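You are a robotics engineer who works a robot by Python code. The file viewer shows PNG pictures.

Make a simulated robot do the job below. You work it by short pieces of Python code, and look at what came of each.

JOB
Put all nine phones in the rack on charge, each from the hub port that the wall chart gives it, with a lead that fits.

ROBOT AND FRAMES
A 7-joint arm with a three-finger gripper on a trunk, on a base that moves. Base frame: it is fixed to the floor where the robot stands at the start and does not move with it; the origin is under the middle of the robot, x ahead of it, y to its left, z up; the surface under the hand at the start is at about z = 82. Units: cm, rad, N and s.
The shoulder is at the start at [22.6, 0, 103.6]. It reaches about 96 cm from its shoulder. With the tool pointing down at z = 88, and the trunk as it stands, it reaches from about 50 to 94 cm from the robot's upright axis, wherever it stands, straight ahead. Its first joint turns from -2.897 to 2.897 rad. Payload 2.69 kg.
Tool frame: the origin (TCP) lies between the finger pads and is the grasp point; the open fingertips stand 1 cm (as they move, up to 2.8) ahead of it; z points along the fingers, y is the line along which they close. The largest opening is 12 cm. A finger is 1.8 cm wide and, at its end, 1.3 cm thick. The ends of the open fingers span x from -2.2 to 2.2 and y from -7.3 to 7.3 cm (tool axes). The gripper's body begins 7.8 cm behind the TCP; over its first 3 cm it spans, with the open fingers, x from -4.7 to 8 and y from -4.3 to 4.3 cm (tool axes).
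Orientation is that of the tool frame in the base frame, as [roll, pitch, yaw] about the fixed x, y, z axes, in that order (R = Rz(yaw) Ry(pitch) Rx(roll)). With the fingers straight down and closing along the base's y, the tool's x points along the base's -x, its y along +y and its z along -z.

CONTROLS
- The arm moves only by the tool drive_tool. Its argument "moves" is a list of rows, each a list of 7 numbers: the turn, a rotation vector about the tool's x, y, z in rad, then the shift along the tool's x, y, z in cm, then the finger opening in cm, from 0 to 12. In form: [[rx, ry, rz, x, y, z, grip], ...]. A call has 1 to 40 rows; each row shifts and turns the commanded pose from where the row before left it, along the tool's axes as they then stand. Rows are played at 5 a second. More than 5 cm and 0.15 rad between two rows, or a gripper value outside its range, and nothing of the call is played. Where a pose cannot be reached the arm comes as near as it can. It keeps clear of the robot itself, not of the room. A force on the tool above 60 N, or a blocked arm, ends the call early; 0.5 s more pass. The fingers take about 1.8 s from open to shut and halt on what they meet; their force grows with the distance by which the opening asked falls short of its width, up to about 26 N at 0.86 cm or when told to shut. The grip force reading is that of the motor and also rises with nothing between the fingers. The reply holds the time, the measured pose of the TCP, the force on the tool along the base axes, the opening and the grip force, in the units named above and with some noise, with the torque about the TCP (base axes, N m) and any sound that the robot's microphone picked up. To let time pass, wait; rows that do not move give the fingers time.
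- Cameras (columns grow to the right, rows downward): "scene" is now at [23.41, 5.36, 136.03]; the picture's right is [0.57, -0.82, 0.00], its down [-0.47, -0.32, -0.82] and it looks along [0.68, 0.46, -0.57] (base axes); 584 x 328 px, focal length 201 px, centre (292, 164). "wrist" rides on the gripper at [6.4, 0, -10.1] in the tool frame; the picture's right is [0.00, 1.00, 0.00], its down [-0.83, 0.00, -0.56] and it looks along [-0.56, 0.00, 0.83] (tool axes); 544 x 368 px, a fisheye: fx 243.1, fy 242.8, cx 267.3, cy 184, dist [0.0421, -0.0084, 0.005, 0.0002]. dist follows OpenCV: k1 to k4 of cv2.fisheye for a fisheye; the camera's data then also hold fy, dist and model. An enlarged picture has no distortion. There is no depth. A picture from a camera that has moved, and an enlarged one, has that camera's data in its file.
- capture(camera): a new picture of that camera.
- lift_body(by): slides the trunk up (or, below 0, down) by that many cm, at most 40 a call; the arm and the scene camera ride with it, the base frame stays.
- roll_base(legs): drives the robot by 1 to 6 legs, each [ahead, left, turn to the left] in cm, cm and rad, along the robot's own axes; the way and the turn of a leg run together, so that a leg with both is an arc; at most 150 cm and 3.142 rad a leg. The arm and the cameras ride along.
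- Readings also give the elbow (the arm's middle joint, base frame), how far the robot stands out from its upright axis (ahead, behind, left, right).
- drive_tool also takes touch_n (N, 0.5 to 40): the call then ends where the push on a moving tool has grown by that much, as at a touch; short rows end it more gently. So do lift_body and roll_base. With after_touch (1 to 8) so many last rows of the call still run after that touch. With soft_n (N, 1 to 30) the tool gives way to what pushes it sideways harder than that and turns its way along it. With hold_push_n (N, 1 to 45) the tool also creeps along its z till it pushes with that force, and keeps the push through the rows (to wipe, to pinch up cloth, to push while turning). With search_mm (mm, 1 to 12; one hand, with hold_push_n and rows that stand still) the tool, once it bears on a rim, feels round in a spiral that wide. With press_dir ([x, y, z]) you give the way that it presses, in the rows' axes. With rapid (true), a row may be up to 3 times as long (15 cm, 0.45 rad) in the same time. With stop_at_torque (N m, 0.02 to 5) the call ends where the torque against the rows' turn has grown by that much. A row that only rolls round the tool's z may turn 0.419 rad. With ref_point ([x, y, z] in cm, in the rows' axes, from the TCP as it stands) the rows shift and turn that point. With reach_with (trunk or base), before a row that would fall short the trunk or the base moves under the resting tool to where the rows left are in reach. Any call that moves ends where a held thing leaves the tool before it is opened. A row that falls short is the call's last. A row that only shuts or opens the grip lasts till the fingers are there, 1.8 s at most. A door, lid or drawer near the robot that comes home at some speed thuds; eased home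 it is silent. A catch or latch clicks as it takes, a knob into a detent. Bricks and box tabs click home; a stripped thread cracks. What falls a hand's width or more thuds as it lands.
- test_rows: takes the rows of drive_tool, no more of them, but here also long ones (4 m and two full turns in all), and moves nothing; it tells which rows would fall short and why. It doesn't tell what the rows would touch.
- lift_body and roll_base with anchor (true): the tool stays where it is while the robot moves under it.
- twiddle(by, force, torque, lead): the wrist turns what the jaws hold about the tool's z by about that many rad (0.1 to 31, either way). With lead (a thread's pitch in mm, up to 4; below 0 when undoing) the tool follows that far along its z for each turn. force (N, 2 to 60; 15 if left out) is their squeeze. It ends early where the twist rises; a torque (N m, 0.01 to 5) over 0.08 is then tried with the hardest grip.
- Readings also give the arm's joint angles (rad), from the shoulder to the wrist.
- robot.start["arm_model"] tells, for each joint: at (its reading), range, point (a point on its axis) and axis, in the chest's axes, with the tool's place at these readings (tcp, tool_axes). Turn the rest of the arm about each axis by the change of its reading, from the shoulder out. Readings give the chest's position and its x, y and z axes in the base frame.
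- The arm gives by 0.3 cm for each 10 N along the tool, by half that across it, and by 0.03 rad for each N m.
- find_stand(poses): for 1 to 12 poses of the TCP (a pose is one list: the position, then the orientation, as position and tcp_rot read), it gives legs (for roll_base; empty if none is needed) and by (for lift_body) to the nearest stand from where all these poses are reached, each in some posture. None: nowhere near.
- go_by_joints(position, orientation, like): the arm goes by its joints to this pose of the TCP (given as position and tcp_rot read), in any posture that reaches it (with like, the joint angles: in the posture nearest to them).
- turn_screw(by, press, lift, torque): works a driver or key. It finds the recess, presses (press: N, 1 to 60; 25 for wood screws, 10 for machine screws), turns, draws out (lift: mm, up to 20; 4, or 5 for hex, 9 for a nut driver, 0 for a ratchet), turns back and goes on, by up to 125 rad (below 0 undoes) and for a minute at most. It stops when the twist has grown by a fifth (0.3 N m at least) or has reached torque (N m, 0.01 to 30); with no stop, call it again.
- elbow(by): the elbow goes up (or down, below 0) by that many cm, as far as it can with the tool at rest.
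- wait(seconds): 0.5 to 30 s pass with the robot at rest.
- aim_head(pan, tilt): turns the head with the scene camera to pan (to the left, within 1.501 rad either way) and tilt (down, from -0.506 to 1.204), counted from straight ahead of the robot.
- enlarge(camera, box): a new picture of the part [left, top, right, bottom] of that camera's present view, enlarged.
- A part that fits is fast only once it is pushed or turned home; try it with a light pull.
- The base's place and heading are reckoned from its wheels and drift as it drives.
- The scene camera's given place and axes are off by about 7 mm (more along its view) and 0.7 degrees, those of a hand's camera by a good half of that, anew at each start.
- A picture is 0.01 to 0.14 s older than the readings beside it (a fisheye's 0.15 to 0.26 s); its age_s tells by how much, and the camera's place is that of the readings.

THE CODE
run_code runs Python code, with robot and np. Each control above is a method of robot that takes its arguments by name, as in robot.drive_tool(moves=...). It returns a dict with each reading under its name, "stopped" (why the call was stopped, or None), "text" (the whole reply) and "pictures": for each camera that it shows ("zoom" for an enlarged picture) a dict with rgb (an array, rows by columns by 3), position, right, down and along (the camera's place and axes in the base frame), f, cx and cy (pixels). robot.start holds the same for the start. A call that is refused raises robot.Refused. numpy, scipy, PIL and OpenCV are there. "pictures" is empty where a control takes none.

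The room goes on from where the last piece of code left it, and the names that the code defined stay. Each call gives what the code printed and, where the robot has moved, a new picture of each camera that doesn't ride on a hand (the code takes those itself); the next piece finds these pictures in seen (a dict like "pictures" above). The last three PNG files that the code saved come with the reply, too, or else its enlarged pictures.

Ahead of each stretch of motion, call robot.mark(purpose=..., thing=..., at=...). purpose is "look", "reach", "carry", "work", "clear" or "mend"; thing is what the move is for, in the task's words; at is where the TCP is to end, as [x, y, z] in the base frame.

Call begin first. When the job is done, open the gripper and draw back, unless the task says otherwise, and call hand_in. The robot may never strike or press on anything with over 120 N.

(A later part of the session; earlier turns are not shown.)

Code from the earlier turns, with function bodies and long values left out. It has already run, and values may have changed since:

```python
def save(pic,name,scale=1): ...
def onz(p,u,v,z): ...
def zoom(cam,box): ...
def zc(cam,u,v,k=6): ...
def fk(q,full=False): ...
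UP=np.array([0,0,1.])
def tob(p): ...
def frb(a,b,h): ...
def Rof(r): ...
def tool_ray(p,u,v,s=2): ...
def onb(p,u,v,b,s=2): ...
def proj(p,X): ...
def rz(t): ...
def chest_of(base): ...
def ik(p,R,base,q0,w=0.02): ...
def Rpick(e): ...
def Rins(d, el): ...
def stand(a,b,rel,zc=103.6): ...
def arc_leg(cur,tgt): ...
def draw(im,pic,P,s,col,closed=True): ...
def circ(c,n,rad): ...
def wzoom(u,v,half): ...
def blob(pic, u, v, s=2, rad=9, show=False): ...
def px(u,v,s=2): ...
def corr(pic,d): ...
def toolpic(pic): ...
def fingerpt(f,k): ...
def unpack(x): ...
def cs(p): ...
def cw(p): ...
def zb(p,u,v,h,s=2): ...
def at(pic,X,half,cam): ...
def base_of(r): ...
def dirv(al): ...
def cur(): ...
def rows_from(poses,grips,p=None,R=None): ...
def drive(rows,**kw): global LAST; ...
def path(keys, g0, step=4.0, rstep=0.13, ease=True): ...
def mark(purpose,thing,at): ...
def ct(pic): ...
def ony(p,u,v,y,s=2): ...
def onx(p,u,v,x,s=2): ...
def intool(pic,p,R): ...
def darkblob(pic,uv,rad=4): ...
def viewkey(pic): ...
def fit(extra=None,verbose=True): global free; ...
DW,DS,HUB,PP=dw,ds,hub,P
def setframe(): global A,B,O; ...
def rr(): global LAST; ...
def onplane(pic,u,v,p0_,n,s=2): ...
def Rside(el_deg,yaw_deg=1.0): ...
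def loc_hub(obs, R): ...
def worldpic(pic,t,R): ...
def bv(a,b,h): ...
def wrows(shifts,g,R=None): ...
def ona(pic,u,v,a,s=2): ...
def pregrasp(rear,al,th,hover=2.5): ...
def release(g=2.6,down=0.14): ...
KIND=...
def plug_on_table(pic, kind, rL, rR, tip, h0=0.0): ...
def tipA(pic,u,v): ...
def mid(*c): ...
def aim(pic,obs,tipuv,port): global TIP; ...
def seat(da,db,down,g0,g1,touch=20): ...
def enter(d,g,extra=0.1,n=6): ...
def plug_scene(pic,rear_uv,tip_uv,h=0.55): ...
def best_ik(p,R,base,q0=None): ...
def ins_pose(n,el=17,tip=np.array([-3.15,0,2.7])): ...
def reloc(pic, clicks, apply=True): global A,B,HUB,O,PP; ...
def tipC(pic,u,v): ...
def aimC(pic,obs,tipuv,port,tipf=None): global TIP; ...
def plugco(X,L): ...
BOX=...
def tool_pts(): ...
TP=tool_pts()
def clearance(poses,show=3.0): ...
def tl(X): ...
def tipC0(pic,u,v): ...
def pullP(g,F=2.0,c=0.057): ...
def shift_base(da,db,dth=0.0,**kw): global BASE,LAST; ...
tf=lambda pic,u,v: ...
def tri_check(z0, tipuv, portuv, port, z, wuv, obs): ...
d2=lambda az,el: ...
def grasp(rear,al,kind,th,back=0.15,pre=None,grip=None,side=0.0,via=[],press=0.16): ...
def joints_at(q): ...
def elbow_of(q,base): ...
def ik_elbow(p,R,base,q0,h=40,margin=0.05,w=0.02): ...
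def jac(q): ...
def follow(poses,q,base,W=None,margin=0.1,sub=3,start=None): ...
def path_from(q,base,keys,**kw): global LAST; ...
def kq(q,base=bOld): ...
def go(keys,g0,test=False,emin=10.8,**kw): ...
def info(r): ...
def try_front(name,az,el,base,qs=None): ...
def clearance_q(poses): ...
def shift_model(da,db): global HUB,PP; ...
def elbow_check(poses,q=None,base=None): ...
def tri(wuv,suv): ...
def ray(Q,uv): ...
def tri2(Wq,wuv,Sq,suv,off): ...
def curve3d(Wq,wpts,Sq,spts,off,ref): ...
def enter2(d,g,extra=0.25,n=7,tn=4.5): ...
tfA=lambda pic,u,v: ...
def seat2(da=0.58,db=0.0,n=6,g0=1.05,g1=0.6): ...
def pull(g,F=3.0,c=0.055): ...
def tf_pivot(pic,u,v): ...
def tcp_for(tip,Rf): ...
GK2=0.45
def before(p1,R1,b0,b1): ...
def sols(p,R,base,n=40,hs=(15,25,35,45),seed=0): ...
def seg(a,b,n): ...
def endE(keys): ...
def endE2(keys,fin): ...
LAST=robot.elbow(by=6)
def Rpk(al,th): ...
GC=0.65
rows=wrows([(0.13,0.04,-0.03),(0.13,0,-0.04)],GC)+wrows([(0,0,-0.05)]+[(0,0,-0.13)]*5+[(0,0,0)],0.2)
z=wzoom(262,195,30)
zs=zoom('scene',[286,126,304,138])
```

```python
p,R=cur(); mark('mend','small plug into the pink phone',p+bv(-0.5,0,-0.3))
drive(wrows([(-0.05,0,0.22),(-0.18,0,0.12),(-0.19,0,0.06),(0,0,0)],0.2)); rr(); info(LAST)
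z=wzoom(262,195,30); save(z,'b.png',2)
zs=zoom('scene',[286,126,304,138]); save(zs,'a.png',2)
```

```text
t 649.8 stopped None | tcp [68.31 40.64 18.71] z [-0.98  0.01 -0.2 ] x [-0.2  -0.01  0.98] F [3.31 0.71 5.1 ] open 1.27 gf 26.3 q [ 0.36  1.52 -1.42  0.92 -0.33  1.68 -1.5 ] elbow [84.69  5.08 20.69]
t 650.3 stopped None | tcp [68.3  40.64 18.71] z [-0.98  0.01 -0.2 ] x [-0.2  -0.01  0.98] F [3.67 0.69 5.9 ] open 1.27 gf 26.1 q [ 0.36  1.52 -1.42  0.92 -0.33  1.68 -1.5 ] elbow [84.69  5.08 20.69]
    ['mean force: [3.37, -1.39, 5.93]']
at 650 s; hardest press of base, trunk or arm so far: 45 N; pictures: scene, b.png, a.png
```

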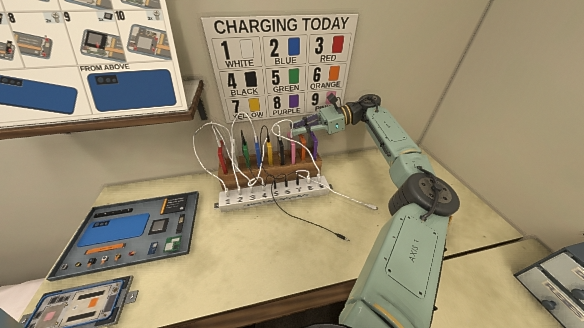

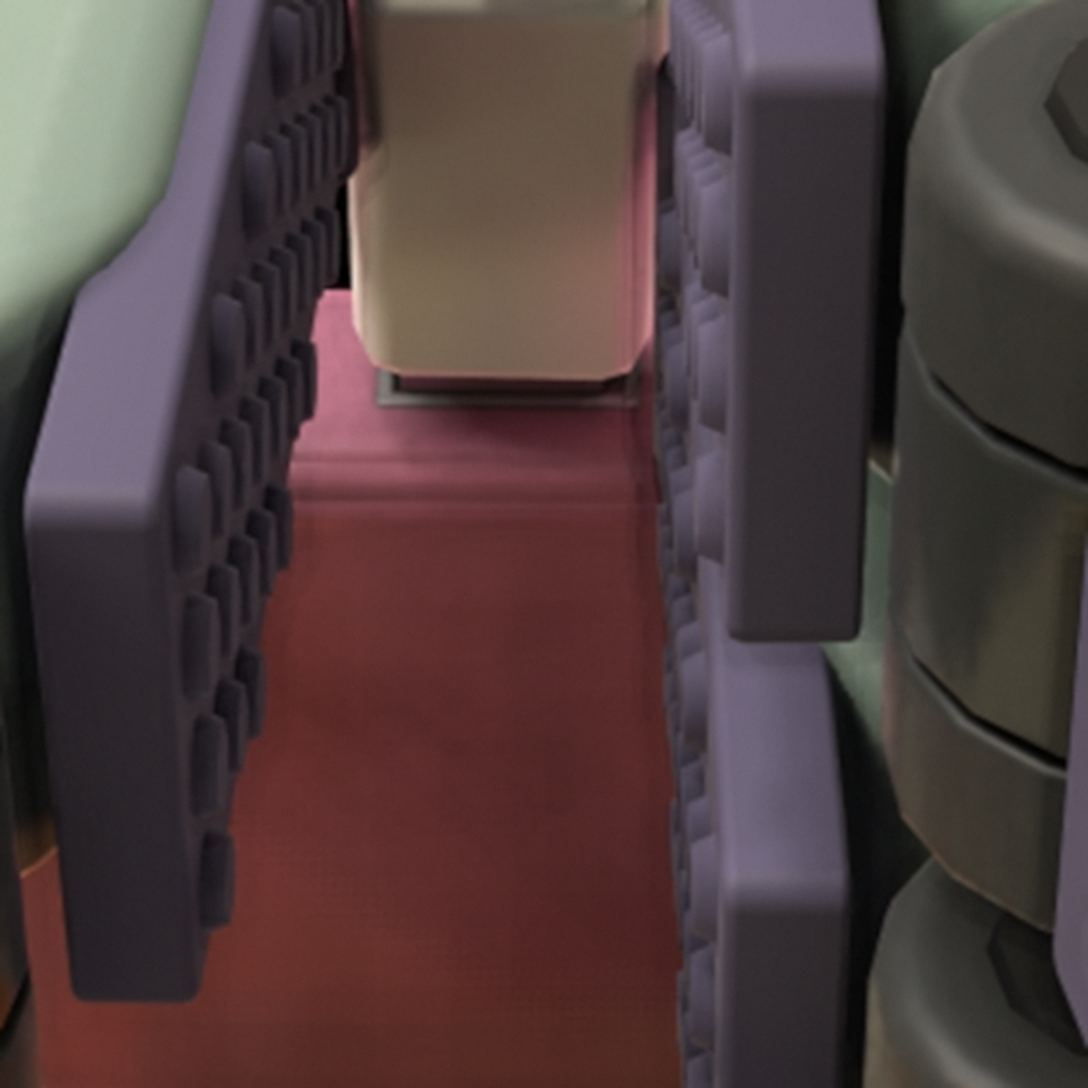

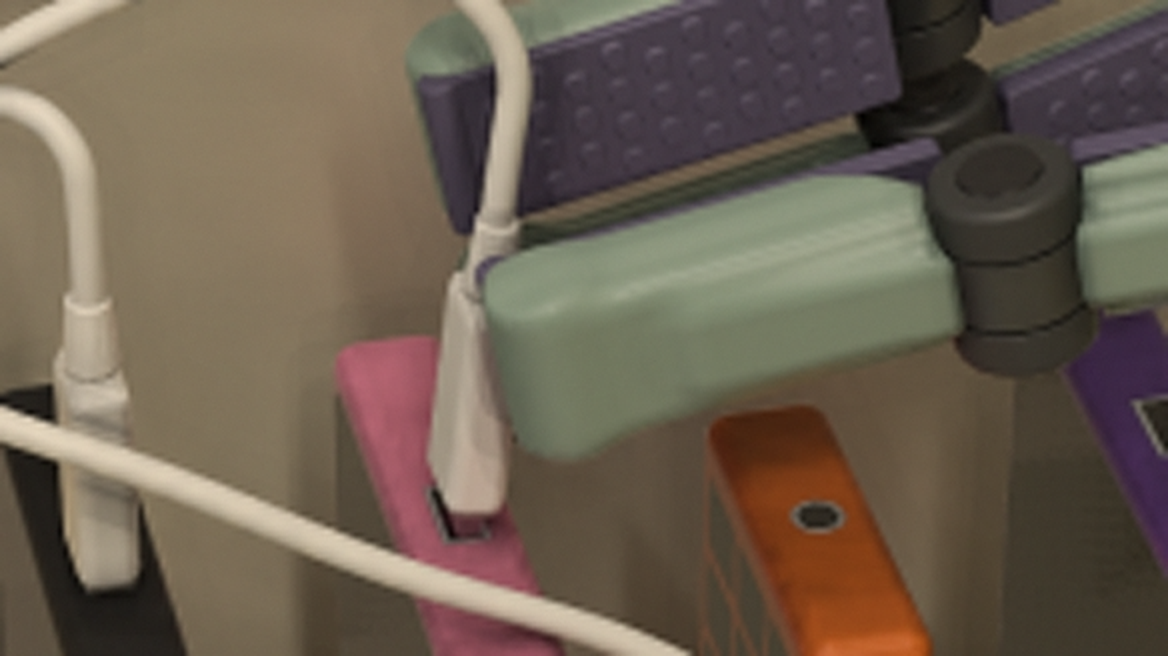

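```python
mark('work','small plug into the pink phone',cur()[0]+bv(-0.2,0,-0.4))
drive(wrows([(-0.11,-0.02,0.0),(-0.09,0,-0.04),(0,0,-0.12),(0,0,-0.12),(0,0,-0.12),(0,0,-0.1),(0,0,0)],0.2),touch_n=7); rr(); info(LAST)
z=wzoom(262,195,30); save(z,'b.png',2)
zs=zoom('scene',[286,126,304,138]); save(zs,'a.png',2)
```

```text
t 651.9 stopped None | tcp [67.99 40.54 18.42] z [-0.98  0.01 -0.2 ] x [-0.2  -0.01  0.98] F [1.87 0.77 9.5 ] open 1.2 gf 25.9 q [ 0.37  1.51 -1.42  0.93 -0.33  1.67 -1.51] elbow [84.31  4.79 20.42]
    ['heard: snap']
t 652.4 stopped None | tcp [67.99 40.53 18.42] z [-0.98  0.01 -0.2 ] x [-0.2  -0.01  0.98] F [1.27 1.   9.4 ] open 1.2 gf 25.6 q [ 0.37  1.51 -1.42  0.93 -0.33  1.67 -1.51] elbow [84.31  4.79 20.42]
    ['mean force: [1.41, -0.89, 9.84]']
at 652 s; hardest press of base, trunk or arm so far: 45 N; pictures: scene, b.png, a.png
```

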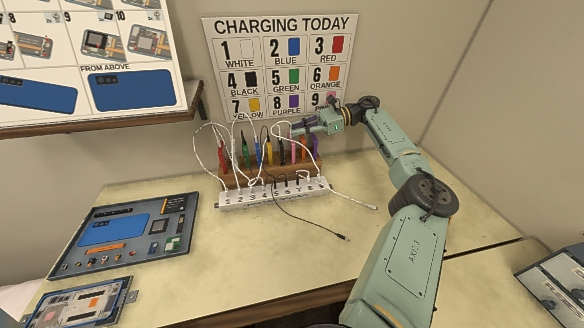

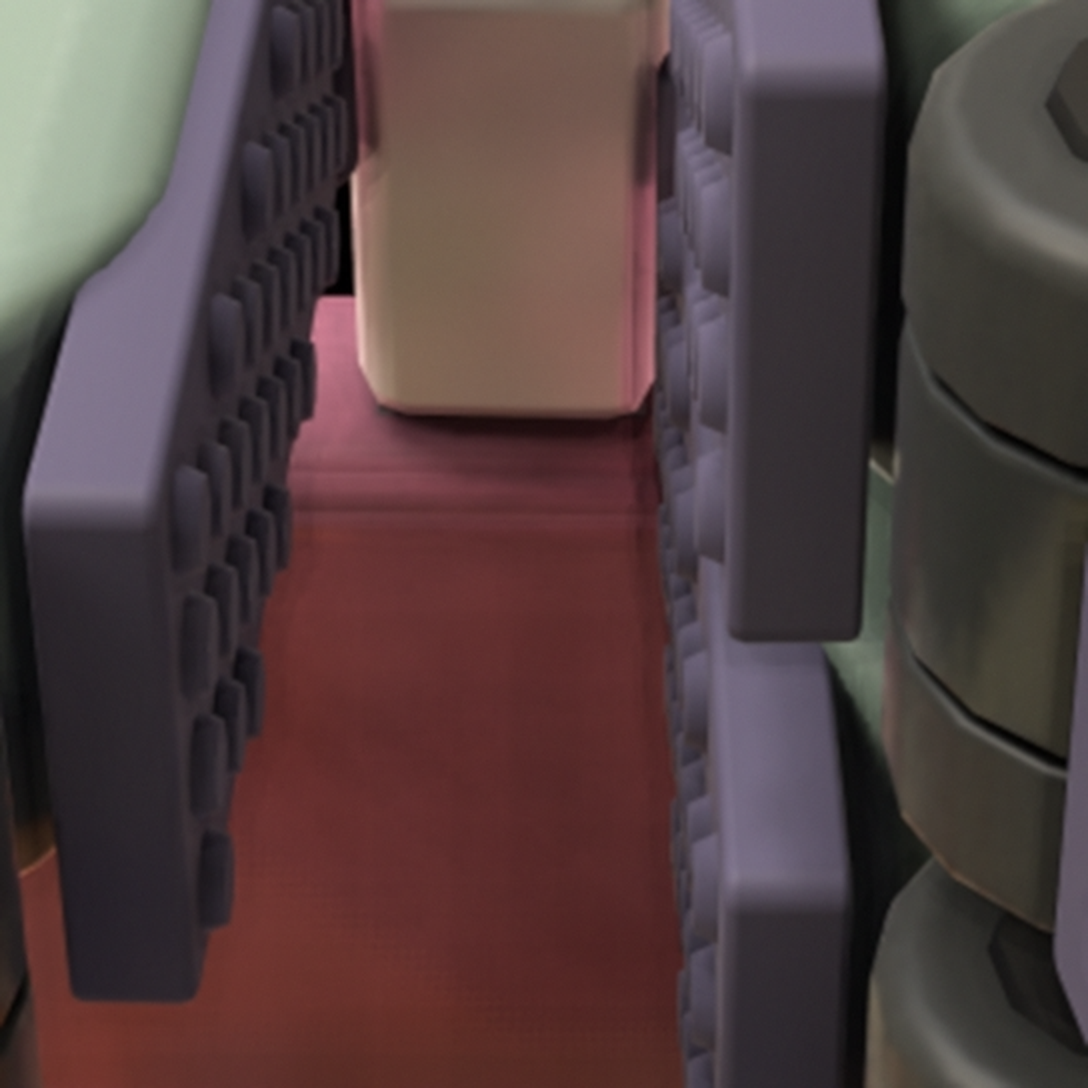

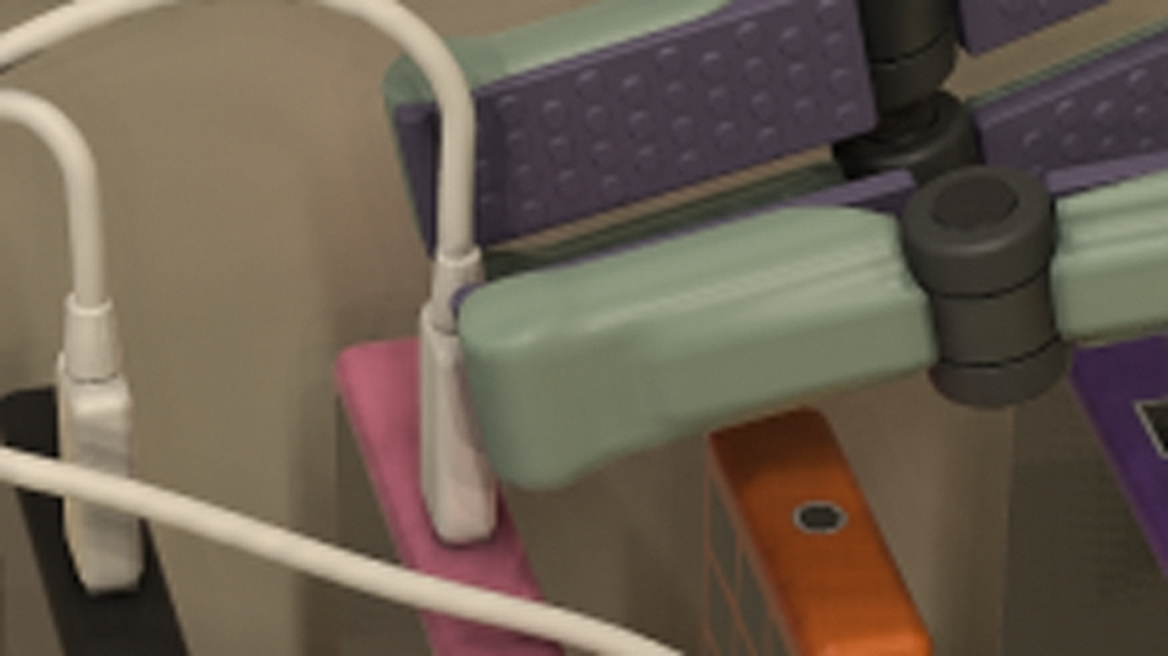

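```python
pullP(0.2,F=1.5); z=wzoom(262,195,30); save(z,'b.png',1)
release(2.0,0.13); rr()
zs=zoom('scene',[325,224,360,248]); save(zs,'a.png',2)
zt=zoom('scene',[245,105,385,250]); save(zt,'c.png',2)
```

```text
t 653.5 stopped None | tcp [67.96 40.56 18.62] z [-0.98  0.01 -0.21] x [-0.21 -0.    0.98] F [ 0.53  0.67 -2.4 ] open 1.2 gf 26.0 q [ 0.37  1.52 -1.42  0.93 -0.34  1.67 -1.5 ] elbow [84.25  4.94 20.6 ]
    ['mean force: [0.44, -0.2, -1.88]']
t 654.2 stopped None | tcp [67.91 40.52 18.61] z [-0.98  0.01 -0.21] x [-0.21  0.    0.98] F [-0.15 -0.33  1.  ] open 2.01 gf 0.0 q [ 0.36  1.52 -1.42  0.93 -0.33  1.67 -1.49] elbow [84.11  5.05 20.51]
at 655 s; hardest press of base, trunk or arm so far: 45 N; pictures: scene, b.png, a.png, c.png
```

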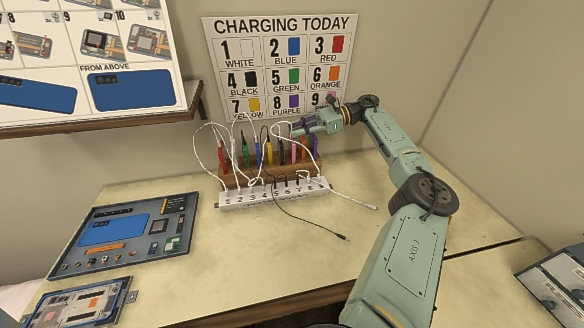

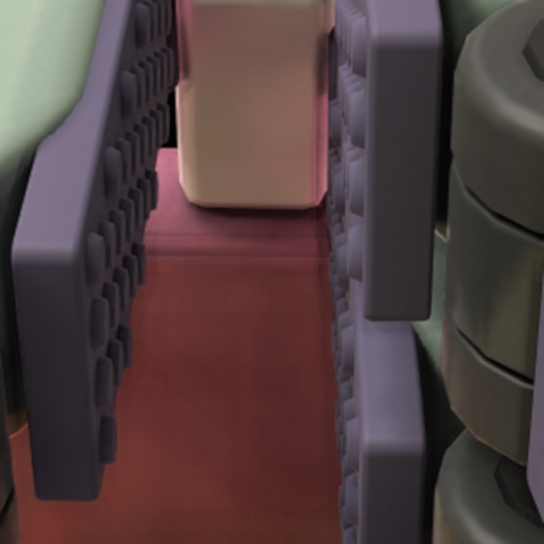

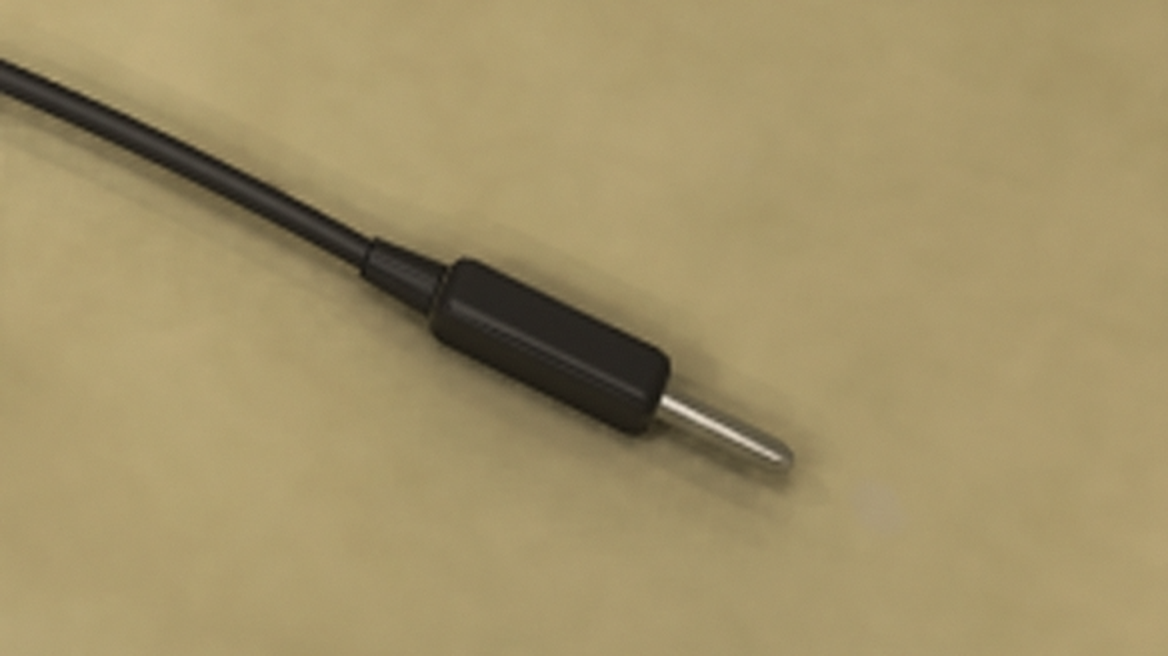

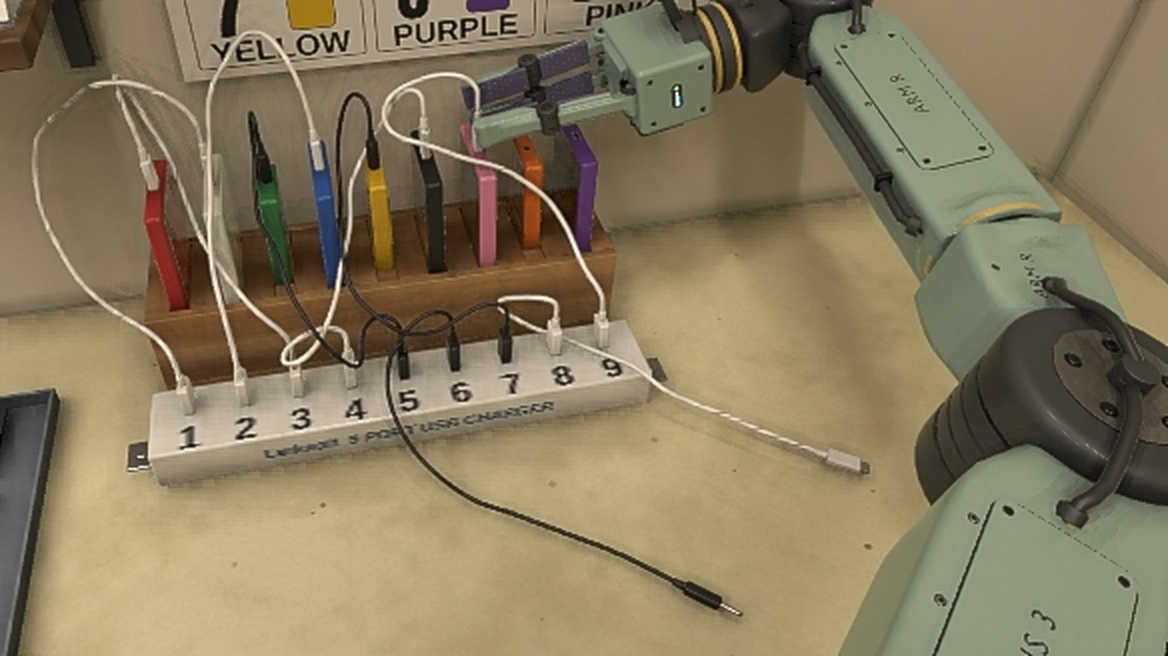

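```python
rear6,al6=plug_scene(zs,(443,288),(793,463),0.5)
pg,Rg=pregrasp(rear6,al6,0.0,2.5)
p,R=cur()
keys=[(p+bv(3.0,0,1.3),Rside(14,0.3),2.0),(frb(75,35.5,23),d2(172,30),1.8),(frb(76,22,18),d2(155,62),1.6),(pg+bv(0.3,1.0,3.0),d2(np.degrees(al6)+182,87),1.6),(pg,Rg,1.6)]
mark('reach',"round plug of port 6's lead",pg-2.5*UP)
go(keys,2.0,step=3.6,rstep=0.14,emin=15); rr()
z=wzoom(262,160,45); save(z,'b.png',2)
zt=zoom('scene',[255,105,345,195]); save(zt,'c.png',2)
```

```text
rear [72.68 12.19  0.5 ] tip [75.45  9.7   0.35] len 3.73 az -41.9
clearance {'wall': (2.0, 0), 'phones': (0.7, 0), 'table': (2.5, 14)} of 15
 elbow min h 21.4 (row 0) max a 90 end [ 87.11 -19.03  39.57] q [ 1.09  2.08 -1.57  2.33 -1.18  1.23 -0.31] min limit gap [1.69 0.08 1.   0.23 1.68 0.24 1.5 ] err 0.01
 elbow min h 21.4 (row 0) max a 90 end [ 90.12 -19.12  32.55] q [ 1.08  1.86 -1.47  2.33 -1.29  1.44 -0.24] min limit gap [1.73 0.3  1.09 0.23 1.57 0.24 1.5 ] err 0.01
15 rows; test: every row is in reach
t 658.1 stopped None | tcp [72.44 12.47  4.85] z [-0.  0. -1.] x [-0.75  0.66  0.  ] F [0.53 0.09 0.5 ] open 1.59 gf 0.2 q [ 1.07  1.85 -1.48  2.33 -1.3   1.44 -0.23] elbow [ 90.46 -18.72  32.17]
at 659 s; hardest press of base, trunk or arm so far: 45 N; pictures: scene, b.png, c.png
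```

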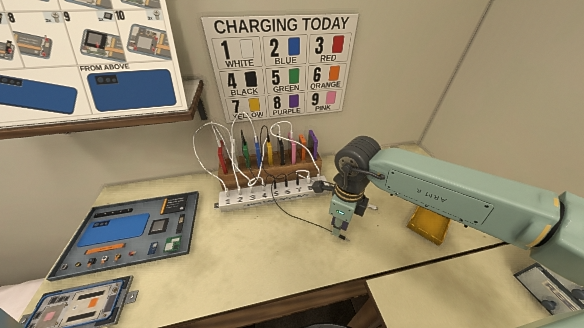

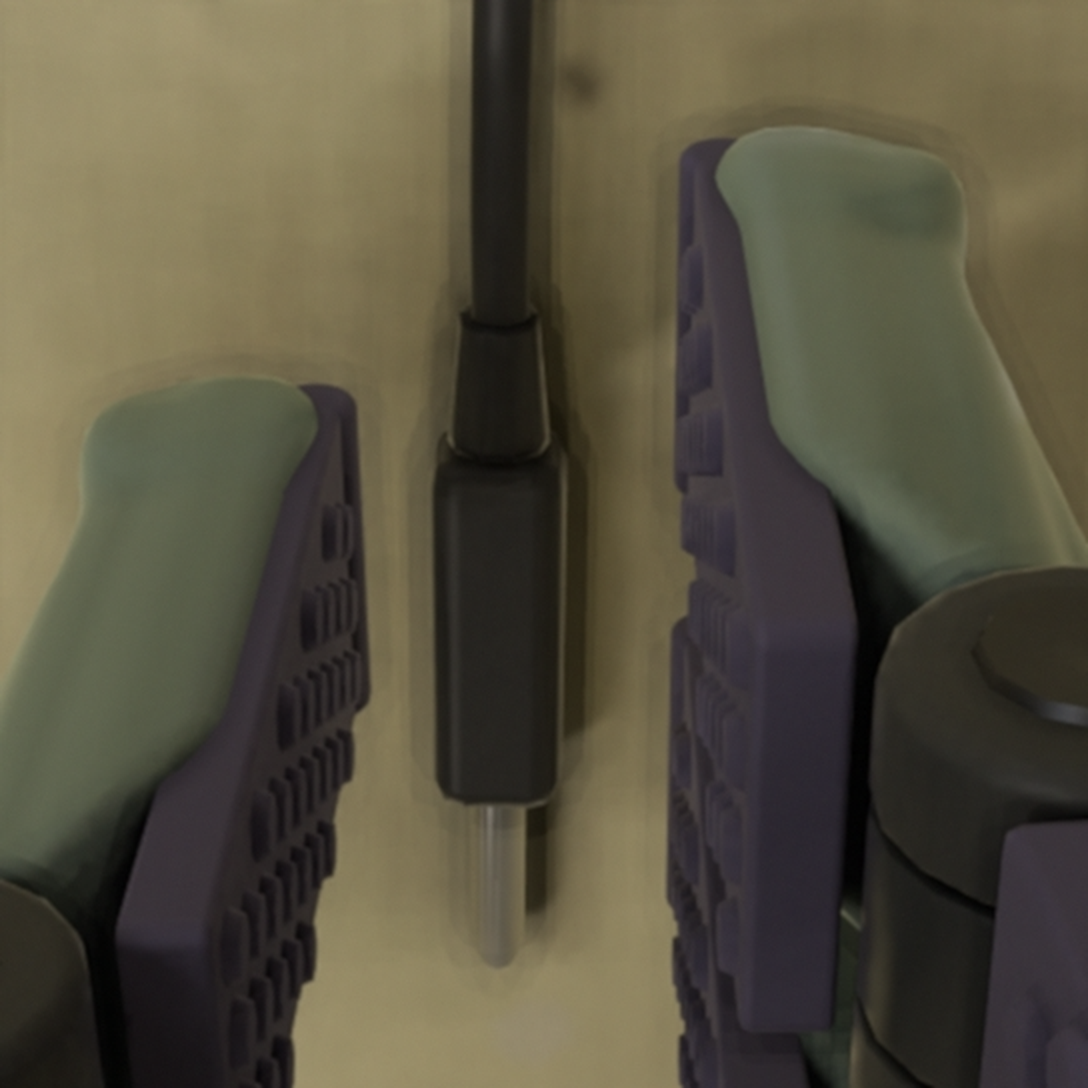

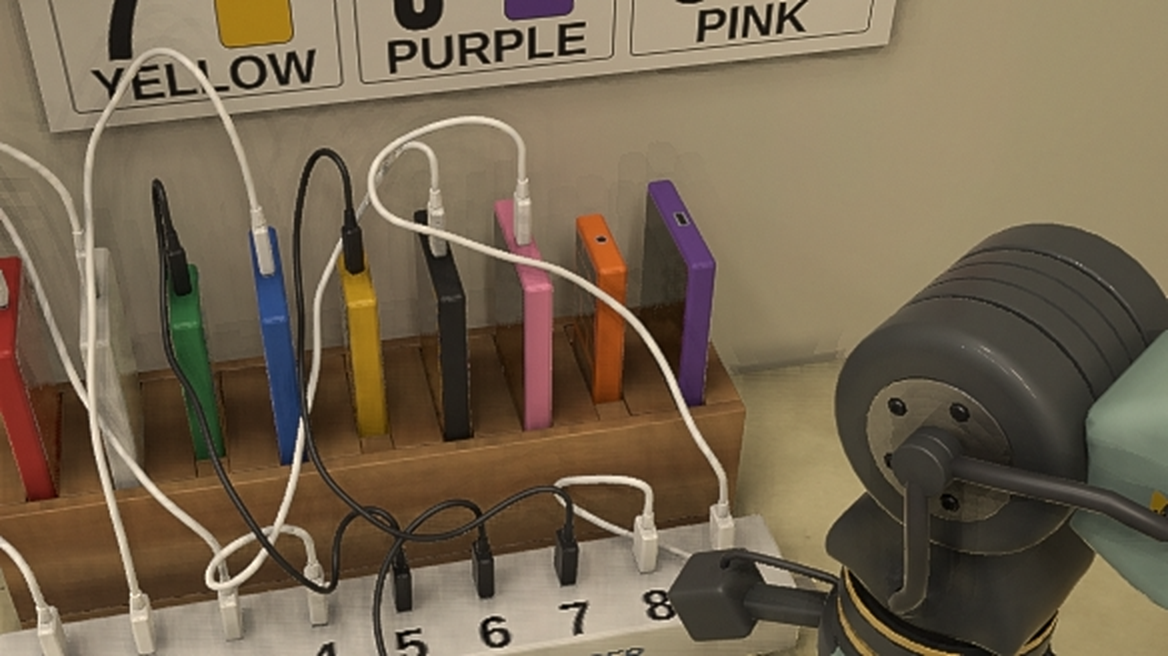

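```python
print(KIND)
z=wzoom(262,160,45); save(z,'z.png')
rearW,alW=plug_on_table(z,'K',(434,468),(567,468),(497,963))
w=robot.capture(camera='wrist')['pictures']['wrist']; save(w,'w.png')
s=robot.capture(camera='scene')['pictures']['scene']; save(s,'s.png')
```

```text
{'A': {'w': 1.6, 't': 0.8, 'L': 2.3, 'm': 1.0, 'mt': 0.45, 'mw': 1.2}, 'C': {'w': 1.2, 't': 0.62, 'L': 2.35, 'm': 0.66, 'mt': 0.26, 'mw': 0.82}, 'K': {'w': 0.8, 't': 0.8, 'L': 2.35, 'm': 1.4, 'mt': 0.35, 'mw': 0.35}, 'E': {'w': 0.62, 't': 1.2, 'L': 2.2, 'm': 0.66, 'mt': 0.82, 'mw': 0.26}, 'F': {'w': 0.8, 't': 1.6, 'L': 2.3, 'm': 1.0, 'mt': 1.2, 'mw': 0.45}}
width 0.75 length 3.69 rear [72.47 12.26  0.  ] azimuth -43.1 in tool [-0.19 -0.15  4.88]
at 659 s; hardest press of base, trunk or arm so far: 45 N; pictures: z.png, w.png, s.png
```

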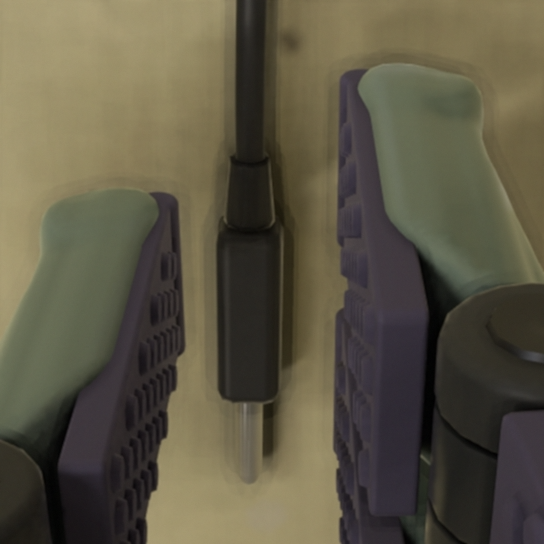

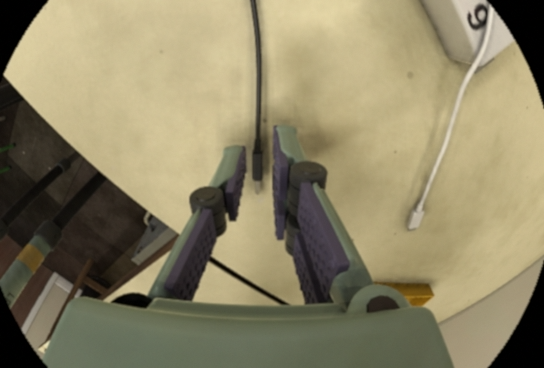

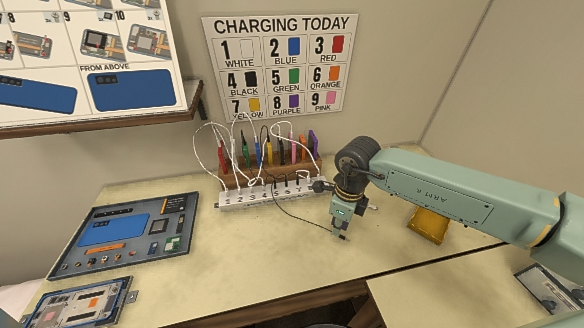

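```python
r=grasp(rearW,alW,'K',0.0,back=-0.1,pre=1.5,grip=GK2,press=0.2)
z=wzoom(262,200,45); save(z,'z.png',2)
```

```text
t 662.3 stopped None | tcp [72.45 12.13  2.86] z [-0.  0. -1.] x [-0.73  0.69  0.  ] F [ 0.26 -0.43  3.5 ] open 0.8 gf 8.4 q [ 1.08  1.84 -1.53  2.35 -1.35  1.41 -0.19] elbow [ 90.53 -18.64  31.42]
    ['mean force: [0.34, 0.07, 2.75]', 'a touch in row 11; it went on from row 12']
at 663 s; hardest press of base, trunk or arm so far: 45 N; pictures: scene, z.png
```

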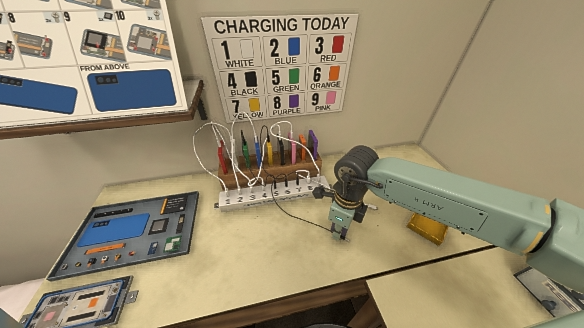

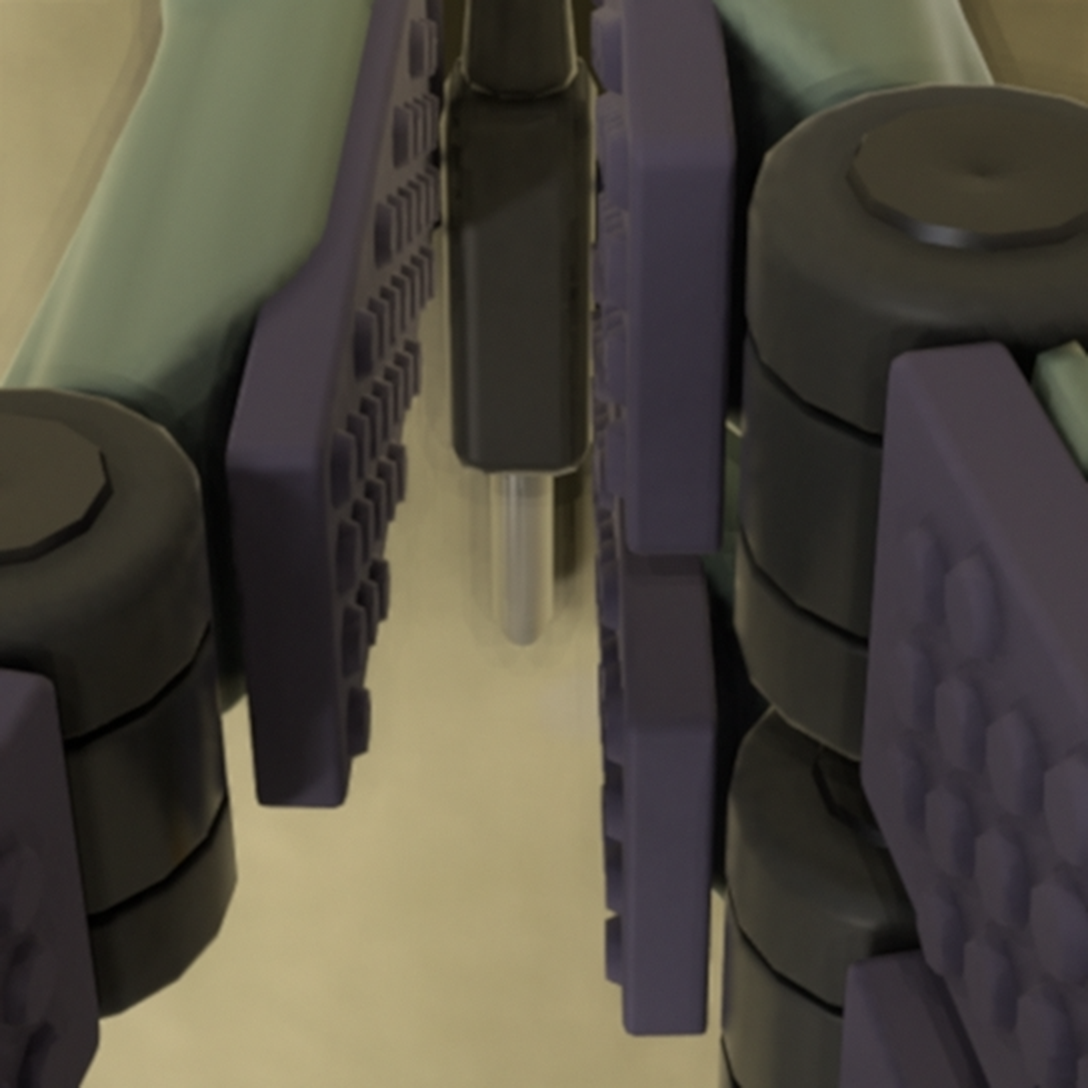

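```python
tipT=onz(ct(z),*px(522,643),2.55); print('tip in tool',tipT)
TIP=np.array([-3.95,-0.05,2.55])
print(PP['orange'], tob(PP['orange']), tob(PP['purple']))
p,R=cur()
for az,el in [(113,11),(120,11),(128,11),(135,12)]:
    Rf=d2(az,el); pf=tcp_for((69.3,40.4,15.15+1.3),Rf)
    keys=[(p+3*UP,R,GK2),(frb(73.5,19,14),d2(135,65),GK2),(frb(73,30,21.5),d2(az+5,28),GK2),(pf+0.3*UP-2.0*dirv(np.radians(az)),d2(az,el+3),GK2),(pf,Rf,GK2)]
    print(az,el,tob(pf)); go(keys,GK2,test=True,step=2.0,rstep=0.075)
```

```text
tip in tool [-3.75 -0.03  2.55]
[92.86 63.86 97.26] [69.35 40.4  15.15] [73.08 40.4  15.78]
113 11 [70.03 38.81 20.81]
clearance {'phones': (2.3, 23), 'table': (1.1, 0)} of 24
 elbow min h 15.8 (row 23) max a 92 end [ 91.19 -15.18  15.79] q [ 0.96  1.38 -1.36  2.09 -1.76  0.47  0.12] min limit gap [1.7  0.3  1.06 0.22 1.11 0.56 2.61] err 0.01
 elbow min h 15.6 (row 23) max a 92 end [ 91.15 -15.14  15.59] q [ 0.96  1.37 -1.36  2.09 -1.76  0.48  0.11] min limit gap [1.7  0.3  1.06 0.22 1.11 0.56 2.61] err 0.01
24 rows; test: every row is in reach
120 11 [70.22 38.91 20.81]
clearance {'phones': (2.3, 22), 'table': (1.1, 0)} of 23
 elbow min h 13.3 (row 22) max a 92 end [ 90.6  -14.08  13.34] q [ 0.93  1.3  -1.3   2.   -1.42  0.57 -0.28] min limit gap [1.7  0.3  1.06 0.22 1.45 0.56 2.61] err 0.01
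 elbow min h 13.2 (row 22) max a 92 end [ 90.56 -14.03  13.19] q [ 0.93  1.3  -1.29  2.   -1.42  0.57 -0.28] min limit gap [1.7  0.3  1.06 0.22 1.44 0.56 2.61] err 0.01
23 rows; test: every row is in reach
128 11 [70.42 39.05 20.81]
clearance {'phones': (2.3, 22), 'table': (1.1, 0)} of 23
 elbow min h 11.3 (row 22) max a 92 end [ 89.77 -12.09  11.26] q [ 0.87  1.24 -1.22  1.88 -1.19  0.73 -0.57] min limit gap [1.7  0.3  1.06 0.22 1.53 0.56 2.43] err 0.01
 elbow min h 11.2 (row 22) max a 92 end [ 89.74 -12.06  11.16] q [ 0.87  1.23 -1.21  1.88 -1.19  0.74 -0.57] min limit gap [1.7  0.3  1.06 0.22 1.53 0.56 2.44] err 0.01
23 rows; test: every row is in reach
135 12 [70.52 39.25 20.84]
clearance {'phones': (2.3, 22), 'table': (1.1, 0)} of 23
 elbow min h 11.2 (row 22) max a 92 end [ 89.39 -10.07  11.24] q [ 0.81  1.23 -1.17  1.77 -1.05  0.88 -0.73] min limit gap [1.7  0.3  1.06 0.22 1.53 0.56 2.27] err 0.01
 elbow min h 11.2 (row 22) max a 92 end [ 89.36 -10.03  11.15] q [ 0.81  1.23 -1.16  1.77 -1.05  0.88 -0.73] min limit gap [1.7  0.3  1.06 0.22 1.53 0.56 2.27] err 0.01
23 rows; test: every row is in reach
at 663 s; hardest press of base, trunk or arm so far: 45 N; pictures: scene
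```

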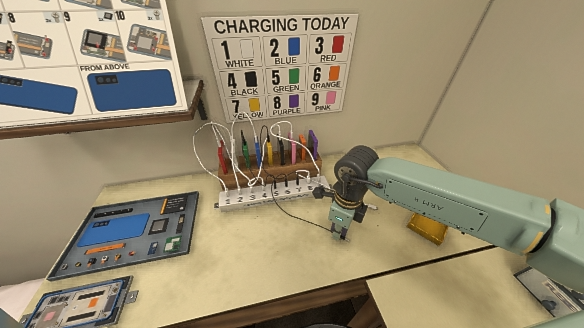

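```python
s1=zoom('scene',[235,105,355,245]); save(s1,'s1.png',2)
s2=zoom('scene',[265,115,330,175]); save(s2,'s2.png',2)
```

```text
at 663 s; hardest press of base, trunk or arm so far: 45 N; pictures: s1.png, s2.png
```

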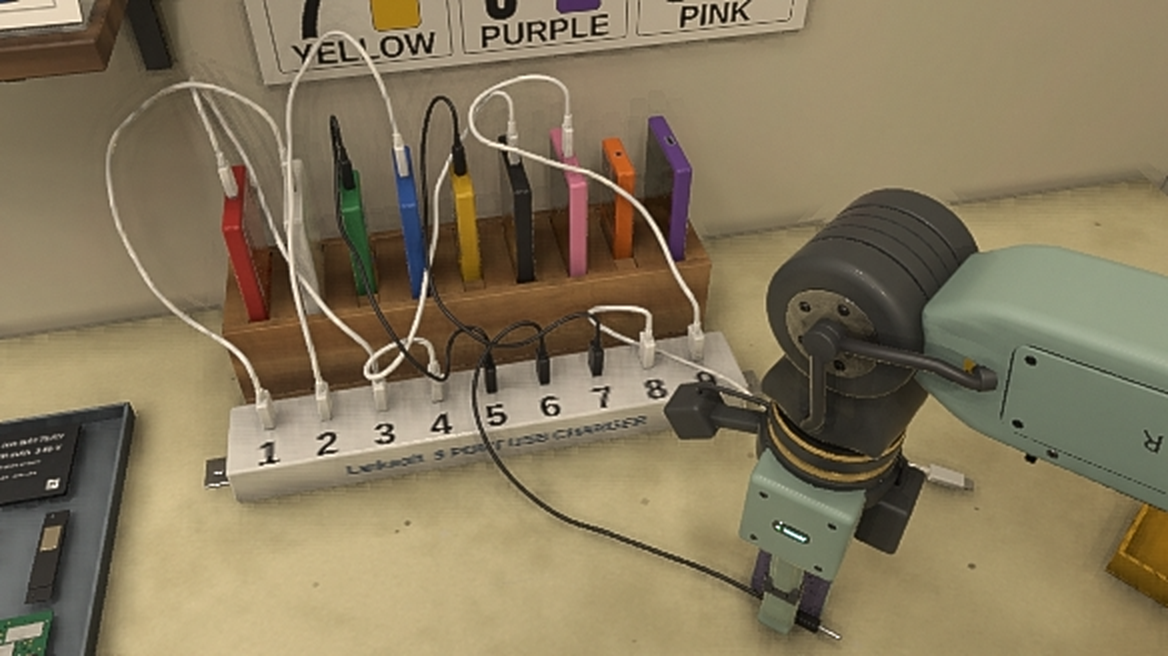

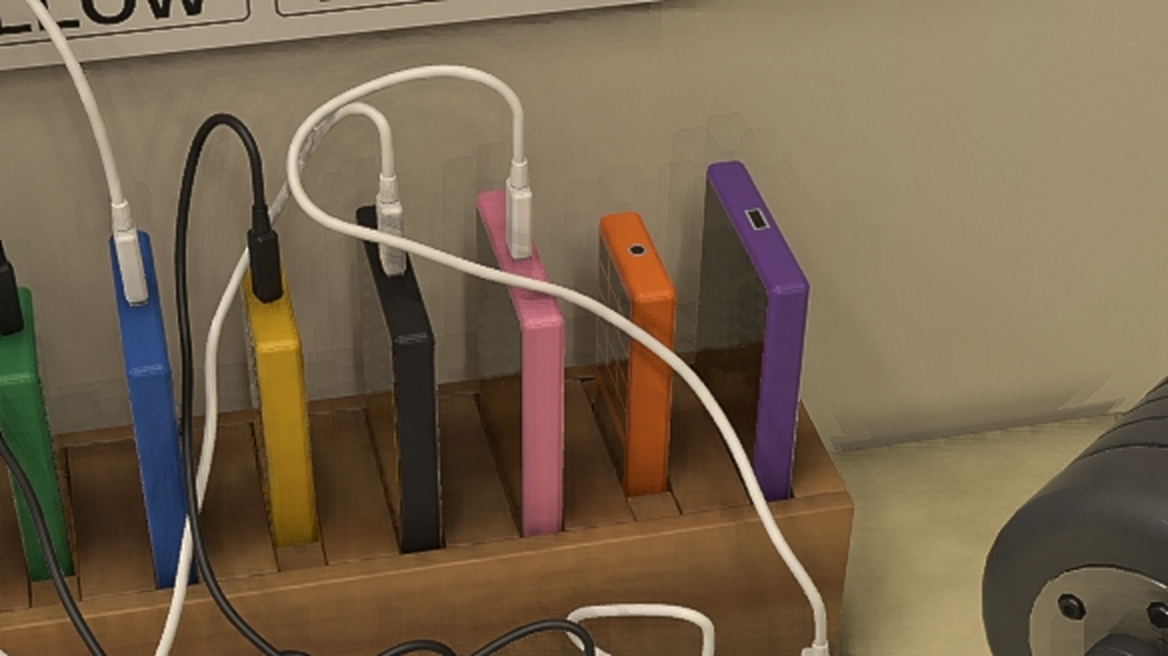

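```python
print(BOX)
TIP=np.array([-3.85,-0.04,2.52])
def clr(p,R,boxes):
    W=np.array([tob(p+R@t[:3]) for t in TP]); out={}
    for n,(lo,hi) in boxes.items():
        dd=np.maximum(np.array(lo)-W,W-np.array(hi)); d=np.where((dd<0).all(1),dd.max(1),np.linalg.norm(np.clip(dd,0,None),axis=1))-TP[:,3]
        out[n]=round(float(d.min()),2)
    return out
BX={'purple':([72.6,36.7,0],[73.6,44.2,15.8]),'orange':([68.7,38,0],[70,43,15.15]),'pink':([65.1,36.7,0],[66.1,44.2,15.8]),'pinkplug':([65.2,39.7,15],[66,41.1,24])}
for az in (108,113):
    Rf=d2(az,11); print(az,clr(tcp_for((69.35,40.4,15.15-1.35),Rf),Rf,BX))
```

```text
{'shelf': ((-20, 24.0, 31), (41.8, 60, 90)), 'bracket': ((37, 40, 21.5), (40.5, 60, 32)), 'wall': ((-50, 47.0, -10), (200, 60, 200)), 'rack': ((40.4, 35.8, 0), (75.6, 45, 7.6)), 'phones': ((42.3, 36.7, 0), (73.8, 44.1, 15.8)), 'hub': ((40.2, 27.2, 0), (75.8, 32.9, 3.42)), 'table': ((0, 0, -5), (125, 47, 0)), 'tray': ((94.0, 3, 0), (109.5, 16.4, 2.6)), 'parts': ((0, 15, 0), (35, 39, 2.2)), 'jig': ((2, 2, 0), (21.5, 13, 2)), 'rwall': ((124, -60, -10), (200, 60, 200))}
108 {'purple': 0.6, 'orange': 0.23, 'pink': 1.21, 'pinkplug': 0.85}
113 {'purple': 0.73, 'orange': 0.23, 'pink': 1.21, 'pinkplug': 0.83}
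at 663 s; hardest press of base, trunk or arm so far: 45 N; pictures: none, as the robot has not moved
```

```python
p,R=cur(); az,el=113,11
Rf=d2(az,el); pf=tcp_for((69.35,40.4,15.15+1.4),Rf)
mark('carry',"port 6's round plug to the orange phone",pf)
keys=[(p+1.0*UP,R,GK2),(p+3.5*UP,R,GK2),(frb(73.0,19,14),d2(135,65),GK2),(frb(72.5,30,21.5),d2(az+5,28),GK2),(pf+0.4*UP-2.0*dirv(np.radians(az)),d2(az,el+3),GK2),(pf,Rf,GK2)]
r=go(keys,GK2,step=2.0,rstep=0.075); rr()
w=robot.capture(camera='wrist')['pictures']['wrist']; save(w,'w.png',2)
z=wzoom(262,200,45); save(z,'z.png',2)
s2=zoom('scene',[265,105,335,175]); save(s2,'s2.png',2)
```

```text
clearance {'phones': (2.3, 23), 'table': (1.1, 0)} of 24
 elbow min h 15.7 (row 23) max a 92 end [ 91.18 -15.17  15.71] q [ 0.96  1.38 -1.36  2.09 -1.75  0.47  0.11] min limit gap [1.7  0.3  1.06 0.22 1.11 0.56 2.63] err 0.01
 elbow min h 15.5 (row 23) max a 92 end [ 91.14 -15.13  15.5 ] q [ 0.96  1.37 -1.36  2.09 -1.76  0.48  0.11] min limit gap [1.7  0.3  1.06 0.22 1.11 0.56 2.63] err 0.01
24 rows; test: every row is in reach
t 668.0 stopped None | tcp [70.1  38.9  20.46] z [-0.38  0.9  -0.19] x [-0.07  0.18  0.98] F [-0.69 -0.41  0.1 ] open 0.8 gf 8.8 q [ 0.96  1.37 -1.36  2.09 -1.76  0.48  0.13] elbow [ 91.41 -15.34  15.37]
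at 669 s; hardest press of base, trunk or arm so far: 45 N; pictures: scene, w.png, z.png, s2.png
```

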